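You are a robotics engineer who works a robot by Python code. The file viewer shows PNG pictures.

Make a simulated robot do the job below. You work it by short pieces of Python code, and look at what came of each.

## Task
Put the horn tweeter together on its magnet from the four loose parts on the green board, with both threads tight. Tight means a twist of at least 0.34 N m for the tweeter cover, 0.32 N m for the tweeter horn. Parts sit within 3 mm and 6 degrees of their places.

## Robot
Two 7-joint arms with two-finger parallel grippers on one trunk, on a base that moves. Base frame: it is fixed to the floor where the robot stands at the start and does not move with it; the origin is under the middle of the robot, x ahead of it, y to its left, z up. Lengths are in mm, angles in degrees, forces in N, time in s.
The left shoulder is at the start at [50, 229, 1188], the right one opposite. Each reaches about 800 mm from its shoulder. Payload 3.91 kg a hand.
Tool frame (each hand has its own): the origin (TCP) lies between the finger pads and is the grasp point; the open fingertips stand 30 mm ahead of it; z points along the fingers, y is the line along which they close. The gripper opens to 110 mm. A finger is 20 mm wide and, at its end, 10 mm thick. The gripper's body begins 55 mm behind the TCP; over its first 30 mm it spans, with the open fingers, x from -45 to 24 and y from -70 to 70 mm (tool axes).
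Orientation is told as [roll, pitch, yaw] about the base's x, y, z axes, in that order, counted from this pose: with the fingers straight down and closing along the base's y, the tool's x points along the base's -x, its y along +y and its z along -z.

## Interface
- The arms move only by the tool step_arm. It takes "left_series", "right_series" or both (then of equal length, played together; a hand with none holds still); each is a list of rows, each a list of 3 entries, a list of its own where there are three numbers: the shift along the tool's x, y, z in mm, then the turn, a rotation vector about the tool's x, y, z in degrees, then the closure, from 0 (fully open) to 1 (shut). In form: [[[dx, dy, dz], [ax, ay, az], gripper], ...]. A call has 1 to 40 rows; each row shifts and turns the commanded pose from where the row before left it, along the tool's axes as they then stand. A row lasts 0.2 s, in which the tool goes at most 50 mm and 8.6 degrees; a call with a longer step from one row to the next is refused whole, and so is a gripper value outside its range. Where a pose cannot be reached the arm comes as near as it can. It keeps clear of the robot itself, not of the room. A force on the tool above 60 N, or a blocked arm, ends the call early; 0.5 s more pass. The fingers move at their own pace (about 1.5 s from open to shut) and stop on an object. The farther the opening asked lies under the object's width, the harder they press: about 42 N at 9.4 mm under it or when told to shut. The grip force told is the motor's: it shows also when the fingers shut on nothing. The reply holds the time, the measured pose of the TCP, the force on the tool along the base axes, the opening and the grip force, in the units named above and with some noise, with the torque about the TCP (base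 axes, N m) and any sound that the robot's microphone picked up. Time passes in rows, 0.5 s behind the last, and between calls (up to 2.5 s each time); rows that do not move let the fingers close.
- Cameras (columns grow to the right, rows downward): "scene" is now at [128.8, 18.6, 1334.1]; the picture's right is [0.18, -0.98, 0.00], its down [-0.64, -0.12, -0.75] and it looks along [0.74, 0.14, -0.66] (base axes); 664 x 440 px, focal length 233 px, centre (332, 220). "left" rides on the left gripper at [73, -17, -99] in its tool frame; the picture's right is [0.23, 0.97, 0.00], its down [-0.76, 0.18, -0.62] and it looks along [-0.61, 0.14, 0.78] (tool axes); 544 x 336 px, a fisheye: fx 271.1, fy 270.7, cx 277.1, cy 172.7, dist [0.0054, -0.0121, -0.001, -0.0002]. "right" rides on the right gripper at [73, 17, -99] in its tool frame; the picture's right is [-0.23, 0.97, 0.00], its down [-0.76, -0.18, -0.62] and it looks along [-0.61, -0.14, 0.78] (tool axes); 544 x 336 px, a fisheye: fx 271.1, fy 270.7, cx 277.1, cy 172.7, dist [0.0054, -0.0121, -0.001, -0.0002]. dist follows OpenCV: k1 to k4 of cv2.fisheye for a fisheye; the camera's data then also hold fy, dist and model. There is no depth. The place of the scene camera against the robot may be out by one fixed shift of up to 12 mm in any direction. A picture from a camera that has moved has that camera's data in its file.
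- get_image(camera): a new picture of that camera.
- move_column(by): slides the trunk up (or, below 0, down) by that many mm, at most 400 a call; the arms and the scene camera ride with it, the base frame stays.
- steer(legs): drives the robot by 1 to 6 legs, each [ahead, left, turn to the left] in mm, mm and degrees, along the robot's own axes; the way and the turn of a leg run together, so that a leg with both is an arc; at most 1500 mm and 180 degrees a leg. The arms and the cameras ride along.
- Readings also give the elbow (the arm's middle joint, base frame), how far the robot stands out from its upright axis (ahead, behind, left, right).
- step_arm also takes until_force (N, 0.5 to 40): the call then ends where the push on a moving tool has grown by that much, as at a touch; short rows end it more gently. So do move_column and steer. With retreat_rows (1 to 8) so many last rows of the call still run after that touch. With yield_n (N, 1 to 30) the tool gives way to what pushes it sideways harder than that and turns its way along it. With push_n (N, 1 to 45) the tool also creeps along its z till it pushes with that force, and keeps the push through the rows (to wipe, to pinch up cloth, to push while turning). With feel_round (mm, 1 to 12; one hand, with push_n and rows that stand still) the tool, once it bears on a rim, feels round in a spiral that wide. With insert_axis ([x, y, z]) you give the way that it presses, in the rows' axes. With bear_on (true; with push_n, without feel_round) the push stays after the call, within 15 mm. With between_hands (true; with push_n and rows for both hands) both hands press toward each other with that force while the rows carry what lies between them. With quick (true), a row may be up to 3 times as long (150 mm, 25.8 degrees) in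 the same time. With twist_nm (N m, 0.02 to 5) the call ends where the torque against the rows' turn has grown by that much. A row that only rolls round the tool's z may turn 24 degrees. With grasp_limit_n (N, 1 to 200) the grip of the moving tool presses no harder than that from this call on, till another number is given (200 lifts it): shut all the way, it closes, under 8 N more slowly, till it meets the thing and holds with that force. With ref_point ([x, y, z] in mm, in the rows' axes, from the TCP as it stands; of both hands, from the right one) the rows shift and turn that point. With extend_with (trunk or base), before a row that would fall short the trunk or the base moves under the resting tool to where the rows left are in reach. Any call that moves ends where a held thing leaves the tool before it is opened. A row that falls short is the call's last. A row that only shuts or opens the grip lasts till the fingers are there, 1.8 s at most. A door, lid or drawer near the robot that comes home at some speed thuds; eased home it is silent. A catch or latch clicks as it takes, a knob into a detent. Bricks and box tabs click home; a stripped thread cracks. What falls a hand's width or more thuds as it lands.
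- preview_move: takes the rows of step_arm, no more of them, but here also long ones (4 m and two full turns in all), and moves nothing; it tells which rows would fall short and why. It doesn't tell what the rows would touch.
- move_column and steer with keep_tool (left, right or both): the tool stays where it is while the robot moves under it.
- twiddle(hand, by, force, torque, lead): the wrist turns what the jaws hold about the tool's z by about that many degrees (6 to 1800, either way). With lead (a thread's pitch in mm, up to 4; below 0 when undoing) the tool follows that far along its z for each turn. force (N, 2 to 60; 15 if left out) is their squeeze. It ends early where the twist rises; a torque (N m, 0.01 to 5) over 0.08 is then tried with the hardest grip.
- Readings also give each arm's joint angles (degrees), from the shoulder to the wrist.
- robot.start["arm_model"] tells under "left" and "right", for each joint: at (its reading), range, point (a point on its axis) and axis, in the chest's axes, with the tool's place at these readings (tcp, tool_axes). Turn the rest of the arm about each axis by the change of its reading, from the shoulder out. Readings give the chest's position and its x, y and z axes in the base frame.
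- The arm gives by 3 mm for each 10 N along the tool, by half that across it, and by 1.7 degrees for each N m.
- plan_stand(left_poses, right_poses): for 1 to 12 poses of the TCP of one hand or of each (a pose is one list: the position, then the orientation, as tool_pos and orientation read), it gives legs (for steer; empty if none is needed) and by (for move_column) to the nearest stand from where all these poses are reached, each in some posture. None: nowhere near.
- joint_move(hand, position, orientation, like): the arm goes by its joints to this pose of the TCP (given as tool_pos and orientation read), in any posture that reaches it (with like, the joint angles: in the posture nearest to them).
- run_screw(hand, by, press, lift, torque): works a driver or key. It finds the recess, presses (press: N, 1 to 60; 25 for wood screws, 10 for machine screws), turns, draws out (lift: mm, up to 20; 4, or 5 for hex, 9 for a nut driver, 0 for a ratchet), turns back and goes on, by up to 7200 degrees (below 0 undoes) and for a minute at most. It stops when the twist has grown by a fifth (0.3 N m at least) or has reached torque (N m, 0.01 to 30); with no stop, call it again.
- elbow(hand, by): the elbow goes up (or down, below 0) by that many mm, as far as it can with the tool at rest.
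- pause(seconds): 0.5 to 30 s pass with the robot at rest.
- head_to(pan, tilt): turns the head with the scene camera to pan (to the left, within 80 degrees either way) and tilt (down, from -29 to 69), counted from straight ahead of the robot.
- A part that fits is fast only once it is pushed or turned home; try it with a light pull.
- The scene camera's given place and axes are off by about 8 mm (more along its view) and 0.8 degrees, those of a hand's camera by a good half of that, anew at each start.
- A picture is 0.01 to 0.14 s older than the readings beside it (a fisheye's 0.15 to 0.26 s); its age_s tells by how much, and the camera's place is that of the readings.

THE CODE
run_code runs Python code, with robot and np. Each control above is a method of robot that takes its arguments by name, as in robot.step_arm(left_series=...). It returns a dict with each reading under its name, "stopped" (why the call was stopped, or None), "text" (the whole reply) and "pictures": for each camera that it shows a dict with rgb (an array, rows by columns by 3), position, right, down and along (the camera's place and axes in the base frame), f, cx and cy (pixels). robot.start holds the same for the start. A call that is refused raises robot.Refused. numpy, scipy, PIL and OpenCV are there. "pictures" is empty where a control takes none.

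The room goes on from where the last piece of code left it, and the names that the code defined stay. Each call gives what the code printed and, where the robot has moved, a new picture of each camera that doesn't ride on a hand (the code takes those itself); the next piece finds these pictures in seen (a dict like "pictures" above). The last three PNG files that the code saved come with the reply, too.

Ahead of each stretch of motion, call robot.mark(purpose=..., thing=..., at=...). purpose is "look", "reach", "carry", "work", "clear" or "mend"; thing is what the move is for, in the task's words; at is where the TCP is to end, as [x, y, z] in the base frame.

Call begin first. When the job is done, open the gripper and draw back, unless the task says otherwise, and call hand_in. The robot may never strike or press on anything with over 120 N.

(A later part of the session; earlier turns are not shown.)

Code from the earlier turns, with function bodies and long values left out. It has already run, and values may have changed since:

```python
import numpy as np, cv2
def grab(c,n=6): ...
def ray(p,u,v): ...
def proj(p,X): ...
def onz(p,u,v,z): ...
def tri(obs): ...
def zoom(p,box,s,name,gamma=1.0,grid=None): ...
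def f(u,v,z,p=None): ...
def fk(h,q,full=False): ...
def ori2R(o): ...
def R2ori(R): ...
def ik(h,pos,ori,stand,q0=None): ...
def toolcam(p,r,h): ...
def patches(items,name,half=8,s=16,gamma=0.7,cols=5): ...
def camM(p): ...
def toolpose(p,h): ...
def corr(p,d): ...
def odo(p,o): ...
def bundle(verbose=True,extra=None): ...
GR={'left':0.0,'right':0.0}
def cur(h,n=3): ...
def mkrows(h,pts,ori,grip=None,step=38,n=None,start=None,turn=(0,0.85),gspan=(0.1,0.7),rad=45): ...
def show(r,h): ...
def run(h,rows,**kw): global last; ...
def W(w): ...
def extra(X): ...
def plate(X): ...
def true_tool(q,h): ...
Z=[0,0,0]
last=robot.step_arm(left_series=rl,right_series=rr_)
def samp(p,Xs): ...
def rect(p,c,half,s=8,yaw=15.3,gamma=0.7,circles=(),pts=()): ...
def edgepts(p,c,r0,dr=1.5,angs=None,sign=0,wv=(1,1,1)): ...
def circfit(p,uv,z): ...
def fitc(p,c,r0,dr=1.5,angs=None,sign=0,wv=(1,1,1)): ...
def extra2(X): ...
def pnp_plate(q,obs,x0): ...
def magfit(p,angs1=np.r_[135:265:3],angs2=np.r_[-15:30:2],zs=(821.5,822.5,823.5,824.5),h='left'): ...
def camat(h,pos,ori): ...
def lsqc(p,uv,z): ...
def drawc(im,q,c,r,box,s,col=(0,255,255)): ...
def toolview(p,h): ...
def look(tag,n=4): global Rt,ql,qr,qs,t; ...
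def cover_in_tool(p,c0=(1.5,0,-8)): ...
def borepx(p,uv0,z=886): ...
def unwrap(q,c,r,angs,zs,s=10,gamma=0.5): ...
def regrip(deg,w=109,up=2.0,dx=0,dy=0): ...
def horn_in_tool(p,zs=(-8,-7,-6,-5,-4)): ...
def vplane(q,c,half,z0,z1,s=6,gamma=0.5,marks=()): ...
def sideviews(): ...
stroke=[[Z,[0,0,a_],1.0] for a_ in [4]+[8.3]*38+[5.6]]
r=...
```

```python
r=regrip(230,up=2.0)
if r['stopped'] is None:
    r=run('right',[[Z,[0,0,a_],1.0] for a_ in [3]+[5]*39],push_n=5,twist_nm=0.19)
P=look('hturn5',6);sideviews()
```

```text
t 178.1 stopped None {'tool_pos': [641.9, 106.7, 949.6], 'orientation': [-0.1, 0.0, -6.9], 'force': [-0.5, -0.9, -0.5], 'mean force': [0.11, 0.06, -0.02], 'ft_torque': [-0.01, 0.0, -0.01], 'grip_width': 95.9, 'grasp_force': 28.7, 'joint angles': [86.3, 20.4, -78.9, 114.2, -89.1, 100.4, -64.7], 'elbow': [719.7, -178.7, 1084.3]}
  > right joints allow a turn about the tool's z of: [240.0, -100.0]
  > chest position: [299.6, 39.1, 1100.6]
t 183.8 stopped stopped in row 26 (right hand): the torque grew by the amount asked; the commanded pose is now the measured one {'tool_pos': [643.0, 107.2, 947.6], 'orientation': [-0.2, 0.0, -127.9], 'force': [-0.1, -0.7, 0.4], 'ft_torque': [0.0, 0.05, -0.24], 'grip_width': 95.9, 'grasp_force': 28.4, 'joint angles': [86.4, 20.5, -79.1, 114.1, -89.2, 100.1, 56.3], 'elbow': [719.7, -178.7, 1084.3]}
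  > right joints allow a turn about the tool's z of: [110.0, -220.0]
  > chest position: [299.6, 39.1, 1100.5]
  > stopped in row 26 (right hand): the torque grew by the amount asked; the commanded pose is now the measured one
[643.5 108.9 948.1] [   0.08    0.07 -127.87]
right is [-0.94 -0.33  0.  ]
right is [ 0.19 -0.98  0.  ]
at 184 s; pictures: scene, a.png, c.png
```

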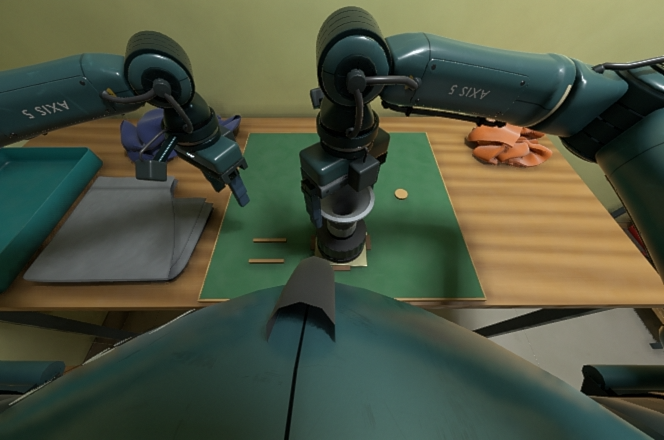

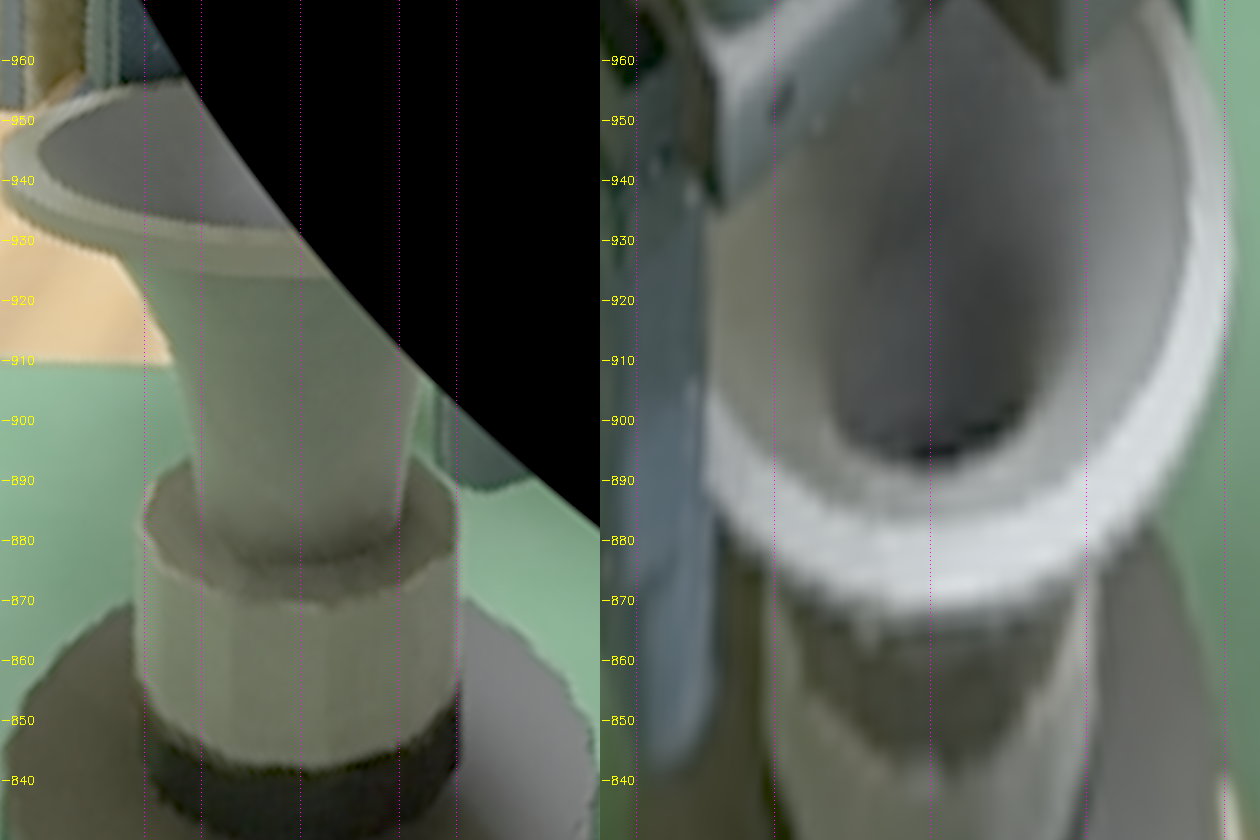

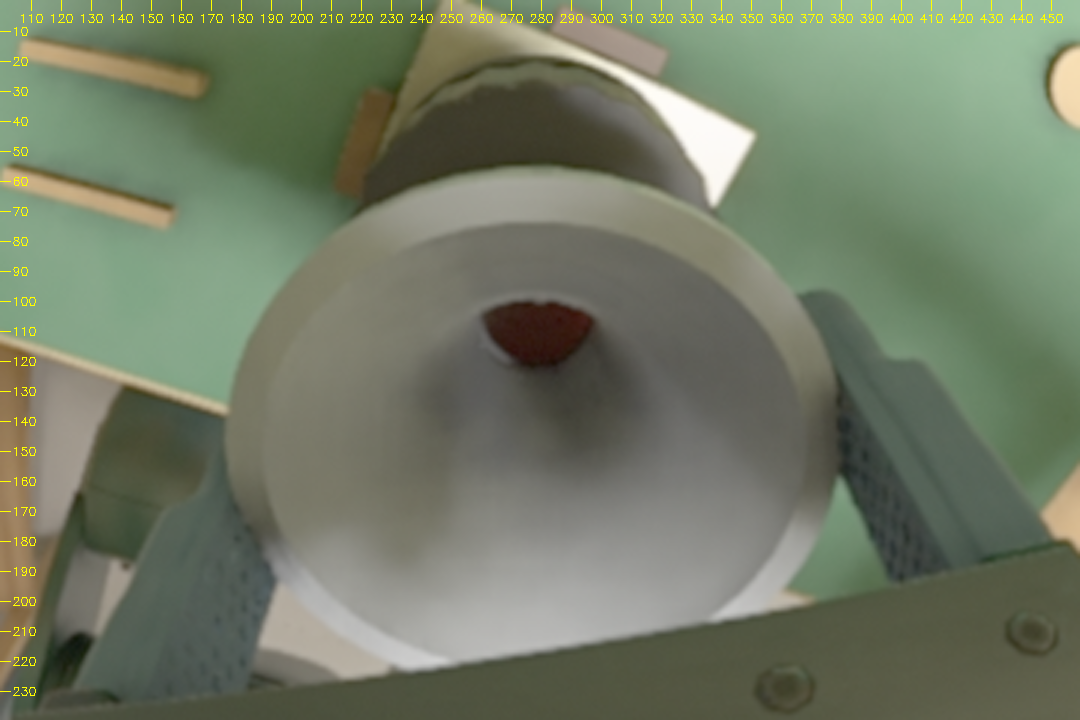

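```python
r=run('right',[[Z,[0,0,1.0],1.0]]*14+[[Z,Z,1.0]]*2,twist_nm=0.85)
r=robot.pause(seconds=0.5);show(r,'right')
P=look('htight',6);sideviews()
```

```text
t 187.1 stopped None {'tool_pos': [643.0, 107.1, 947.5], 'orientation': [0.1, 0.1, -140.3], 'force': [0.4, 0.0, 2.2], 'mean force': [0.79, -0.2, 2.3], 'ft_torque': [-0.05, 0.01, 0.55], 'grip_width': 95.9, 'grasp_force': 28.4, 'joint angles': [86.4, 20.5, -79.2, 114.2, -89.2, 100.1, 68.7], 'elbow': [716.8, -177.2, 1084.8]}
  > right joints allow a turn about the tool's z of: [100.0, -240.0]
  > chest position: [299.5, 39.0, 1100.7]
t 187.6 stopped None {'tool_pos': [643.0, 107.1, 947.5], 'orientation': [0.1, 0.1, -140.3], 'force': [0.7, 0.2, 2.2], 'mean force': [0.77, -0.38, 2.38], 'ft_torque': [-0.01, 0.02, 0.57], 'grip_width': 95.9, 'grasp_force': 28.5, 'joint angles': [86.4, 20.5, -79.2, 114.2, -89.2, 100.1, 68.7], 'elbow': [716.8, -177.2, 1084.8]}
  > chest position: [299.5, 39.0, 1100.6]
[642.3 108.7 948.9] [  -0.06    0.28 -140.32]
right is [-0.94 -0.33  0.  ]
right is [ 0.19 -0.98  0.  ]
at 188 s; pictures: scene, a.png, c.png
```

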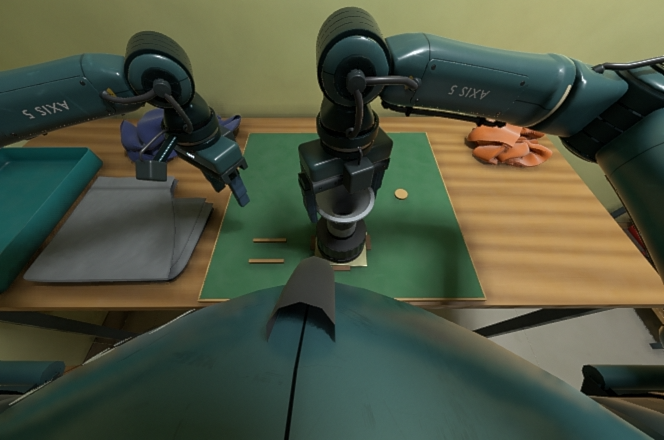

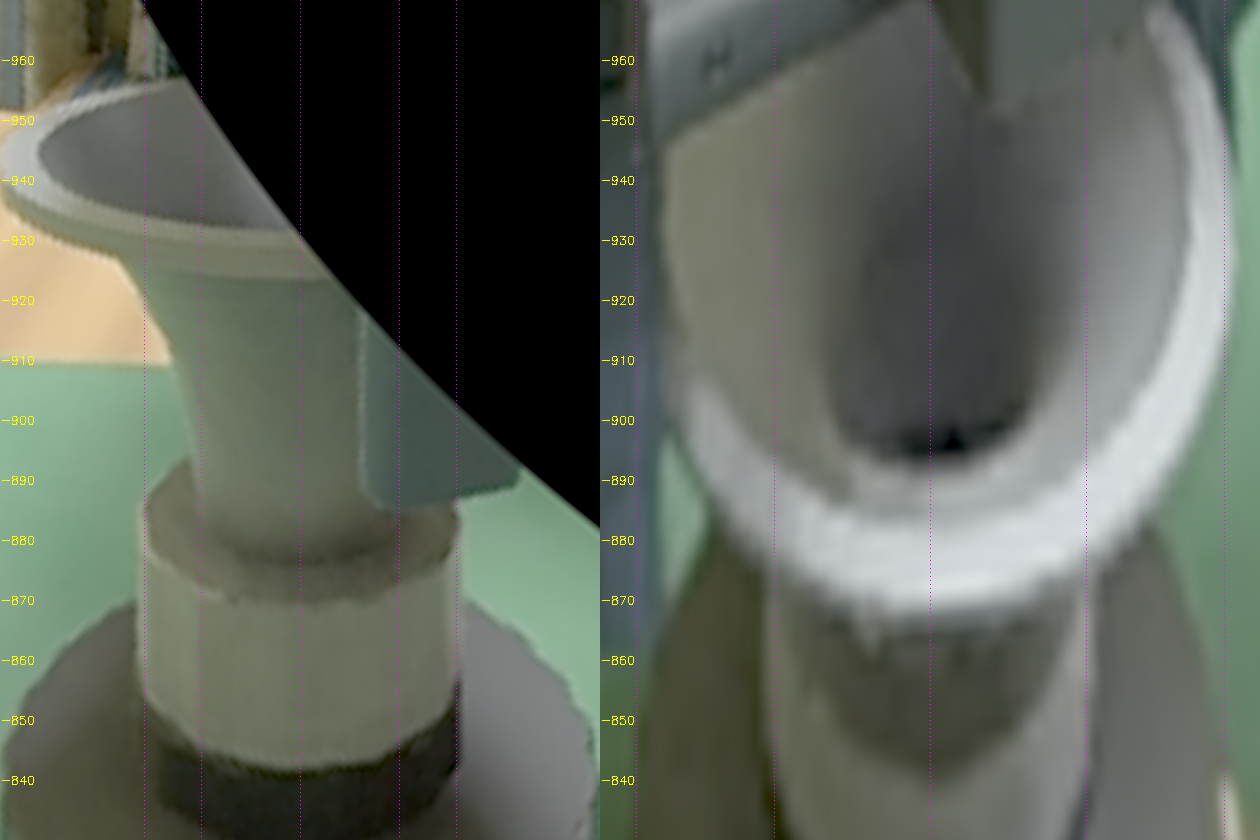

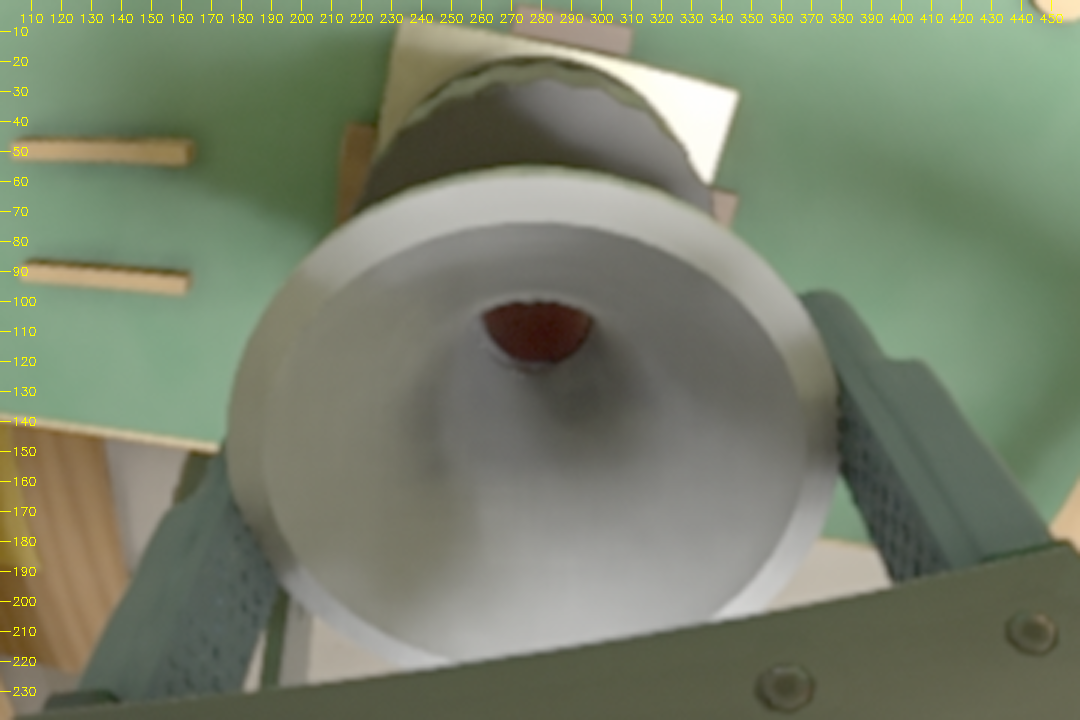

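```python
end=[715,-50,1035]
robot.mark(purpose='clear',thing='tweeter horn',at=end)
t0=np.array(last['right_tool_pos']);GR['right']=0.0
rows=[[Z,Z,0.0]]+mkrows('right',[[t0[0],t0[1],1035],end],[0,0,-140.3],rad=30,start=(t0,ori2R(last['right_orientation'])))
pv=robot.preview_move(right_series=rows)['text'];print(pv)
if pv.startswith('every'):
    run('right',rows)
    P=look('final',6);sideviews()
    zoom(P['scene'],(0,100,664,320),2,'b.png',0.7,50)
    zoom(P['right'],(0,0,544,336),2,'c.png',0.6,50)
```

```text
every row is in reach
t 190.5 stopped None {'tool_pos': [710.4, -49.6, 1034.2], 'orientation': [0.0, 0.2, -141.3], 'force': [-0.3, -0.3, -0.7], 'ft_torque': [-0.02, -0.01, -0.01], 'grip_width': 109.8, 'grasp_force': 0.0, 'joint angles': [101.1, 51.0, -78.1, 117.8, -73.8, 104.5, 45.9], 'elbow': [662.7, -337.3, 1144.4]}
  > right joints allow a turn about the tool's z of: [130.0, -220.0]
  > chest position: [298.8, 39.5, 1099.8]
[ 711.5  -50.1 1034.5] [   0.02    0.11 -141.21]
right is [-0.94 -0.33  0.  ]
right is [ 0.19 -0.98  0.  ]
at 191 s; pictures: scene, a.png, b.png, c.png
```

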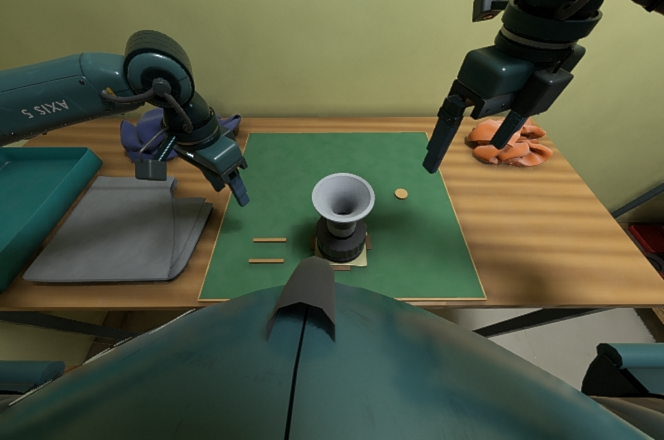

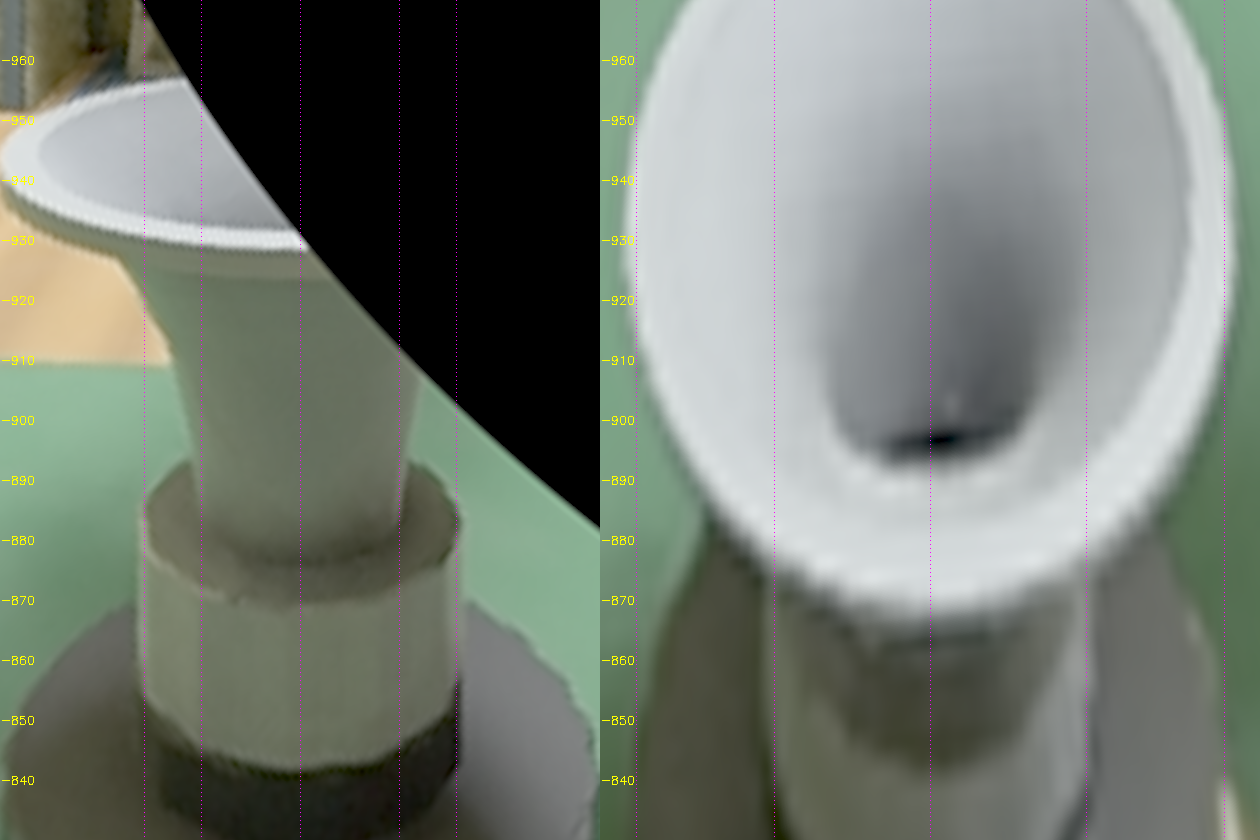

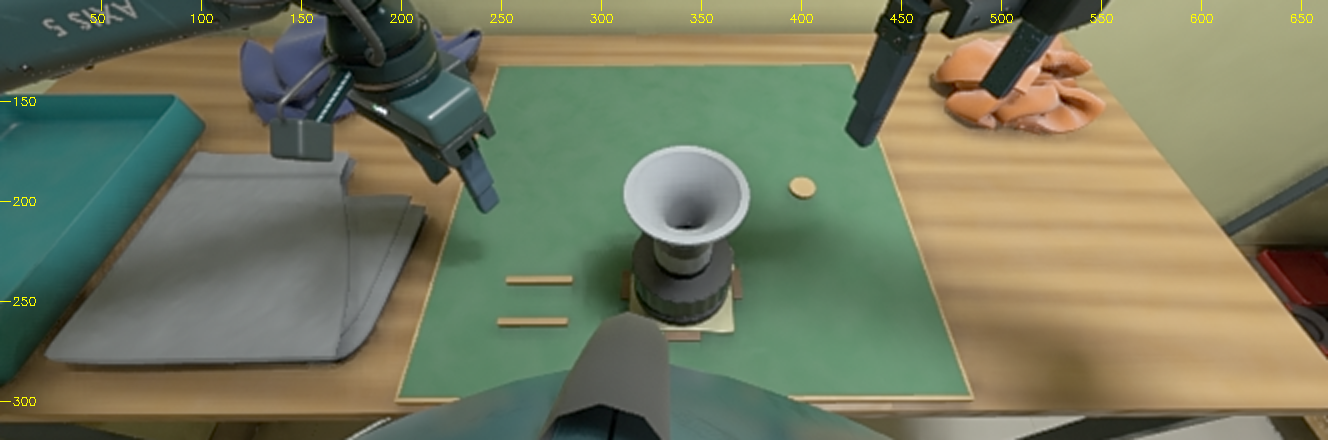

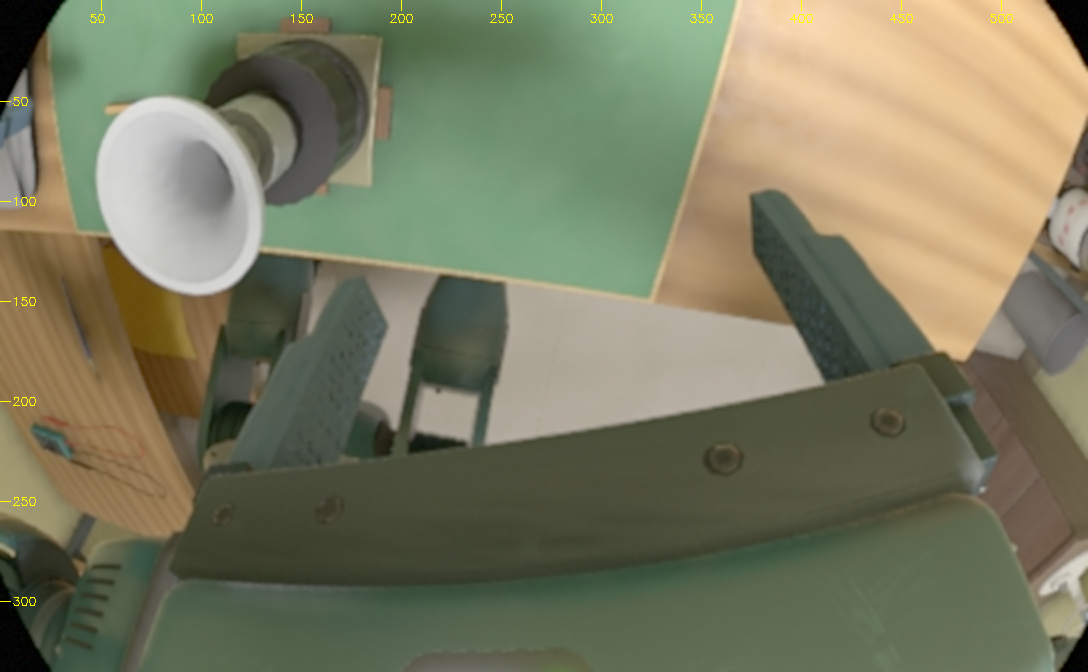

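Request:
hand_in()

```text
Handed in.
```

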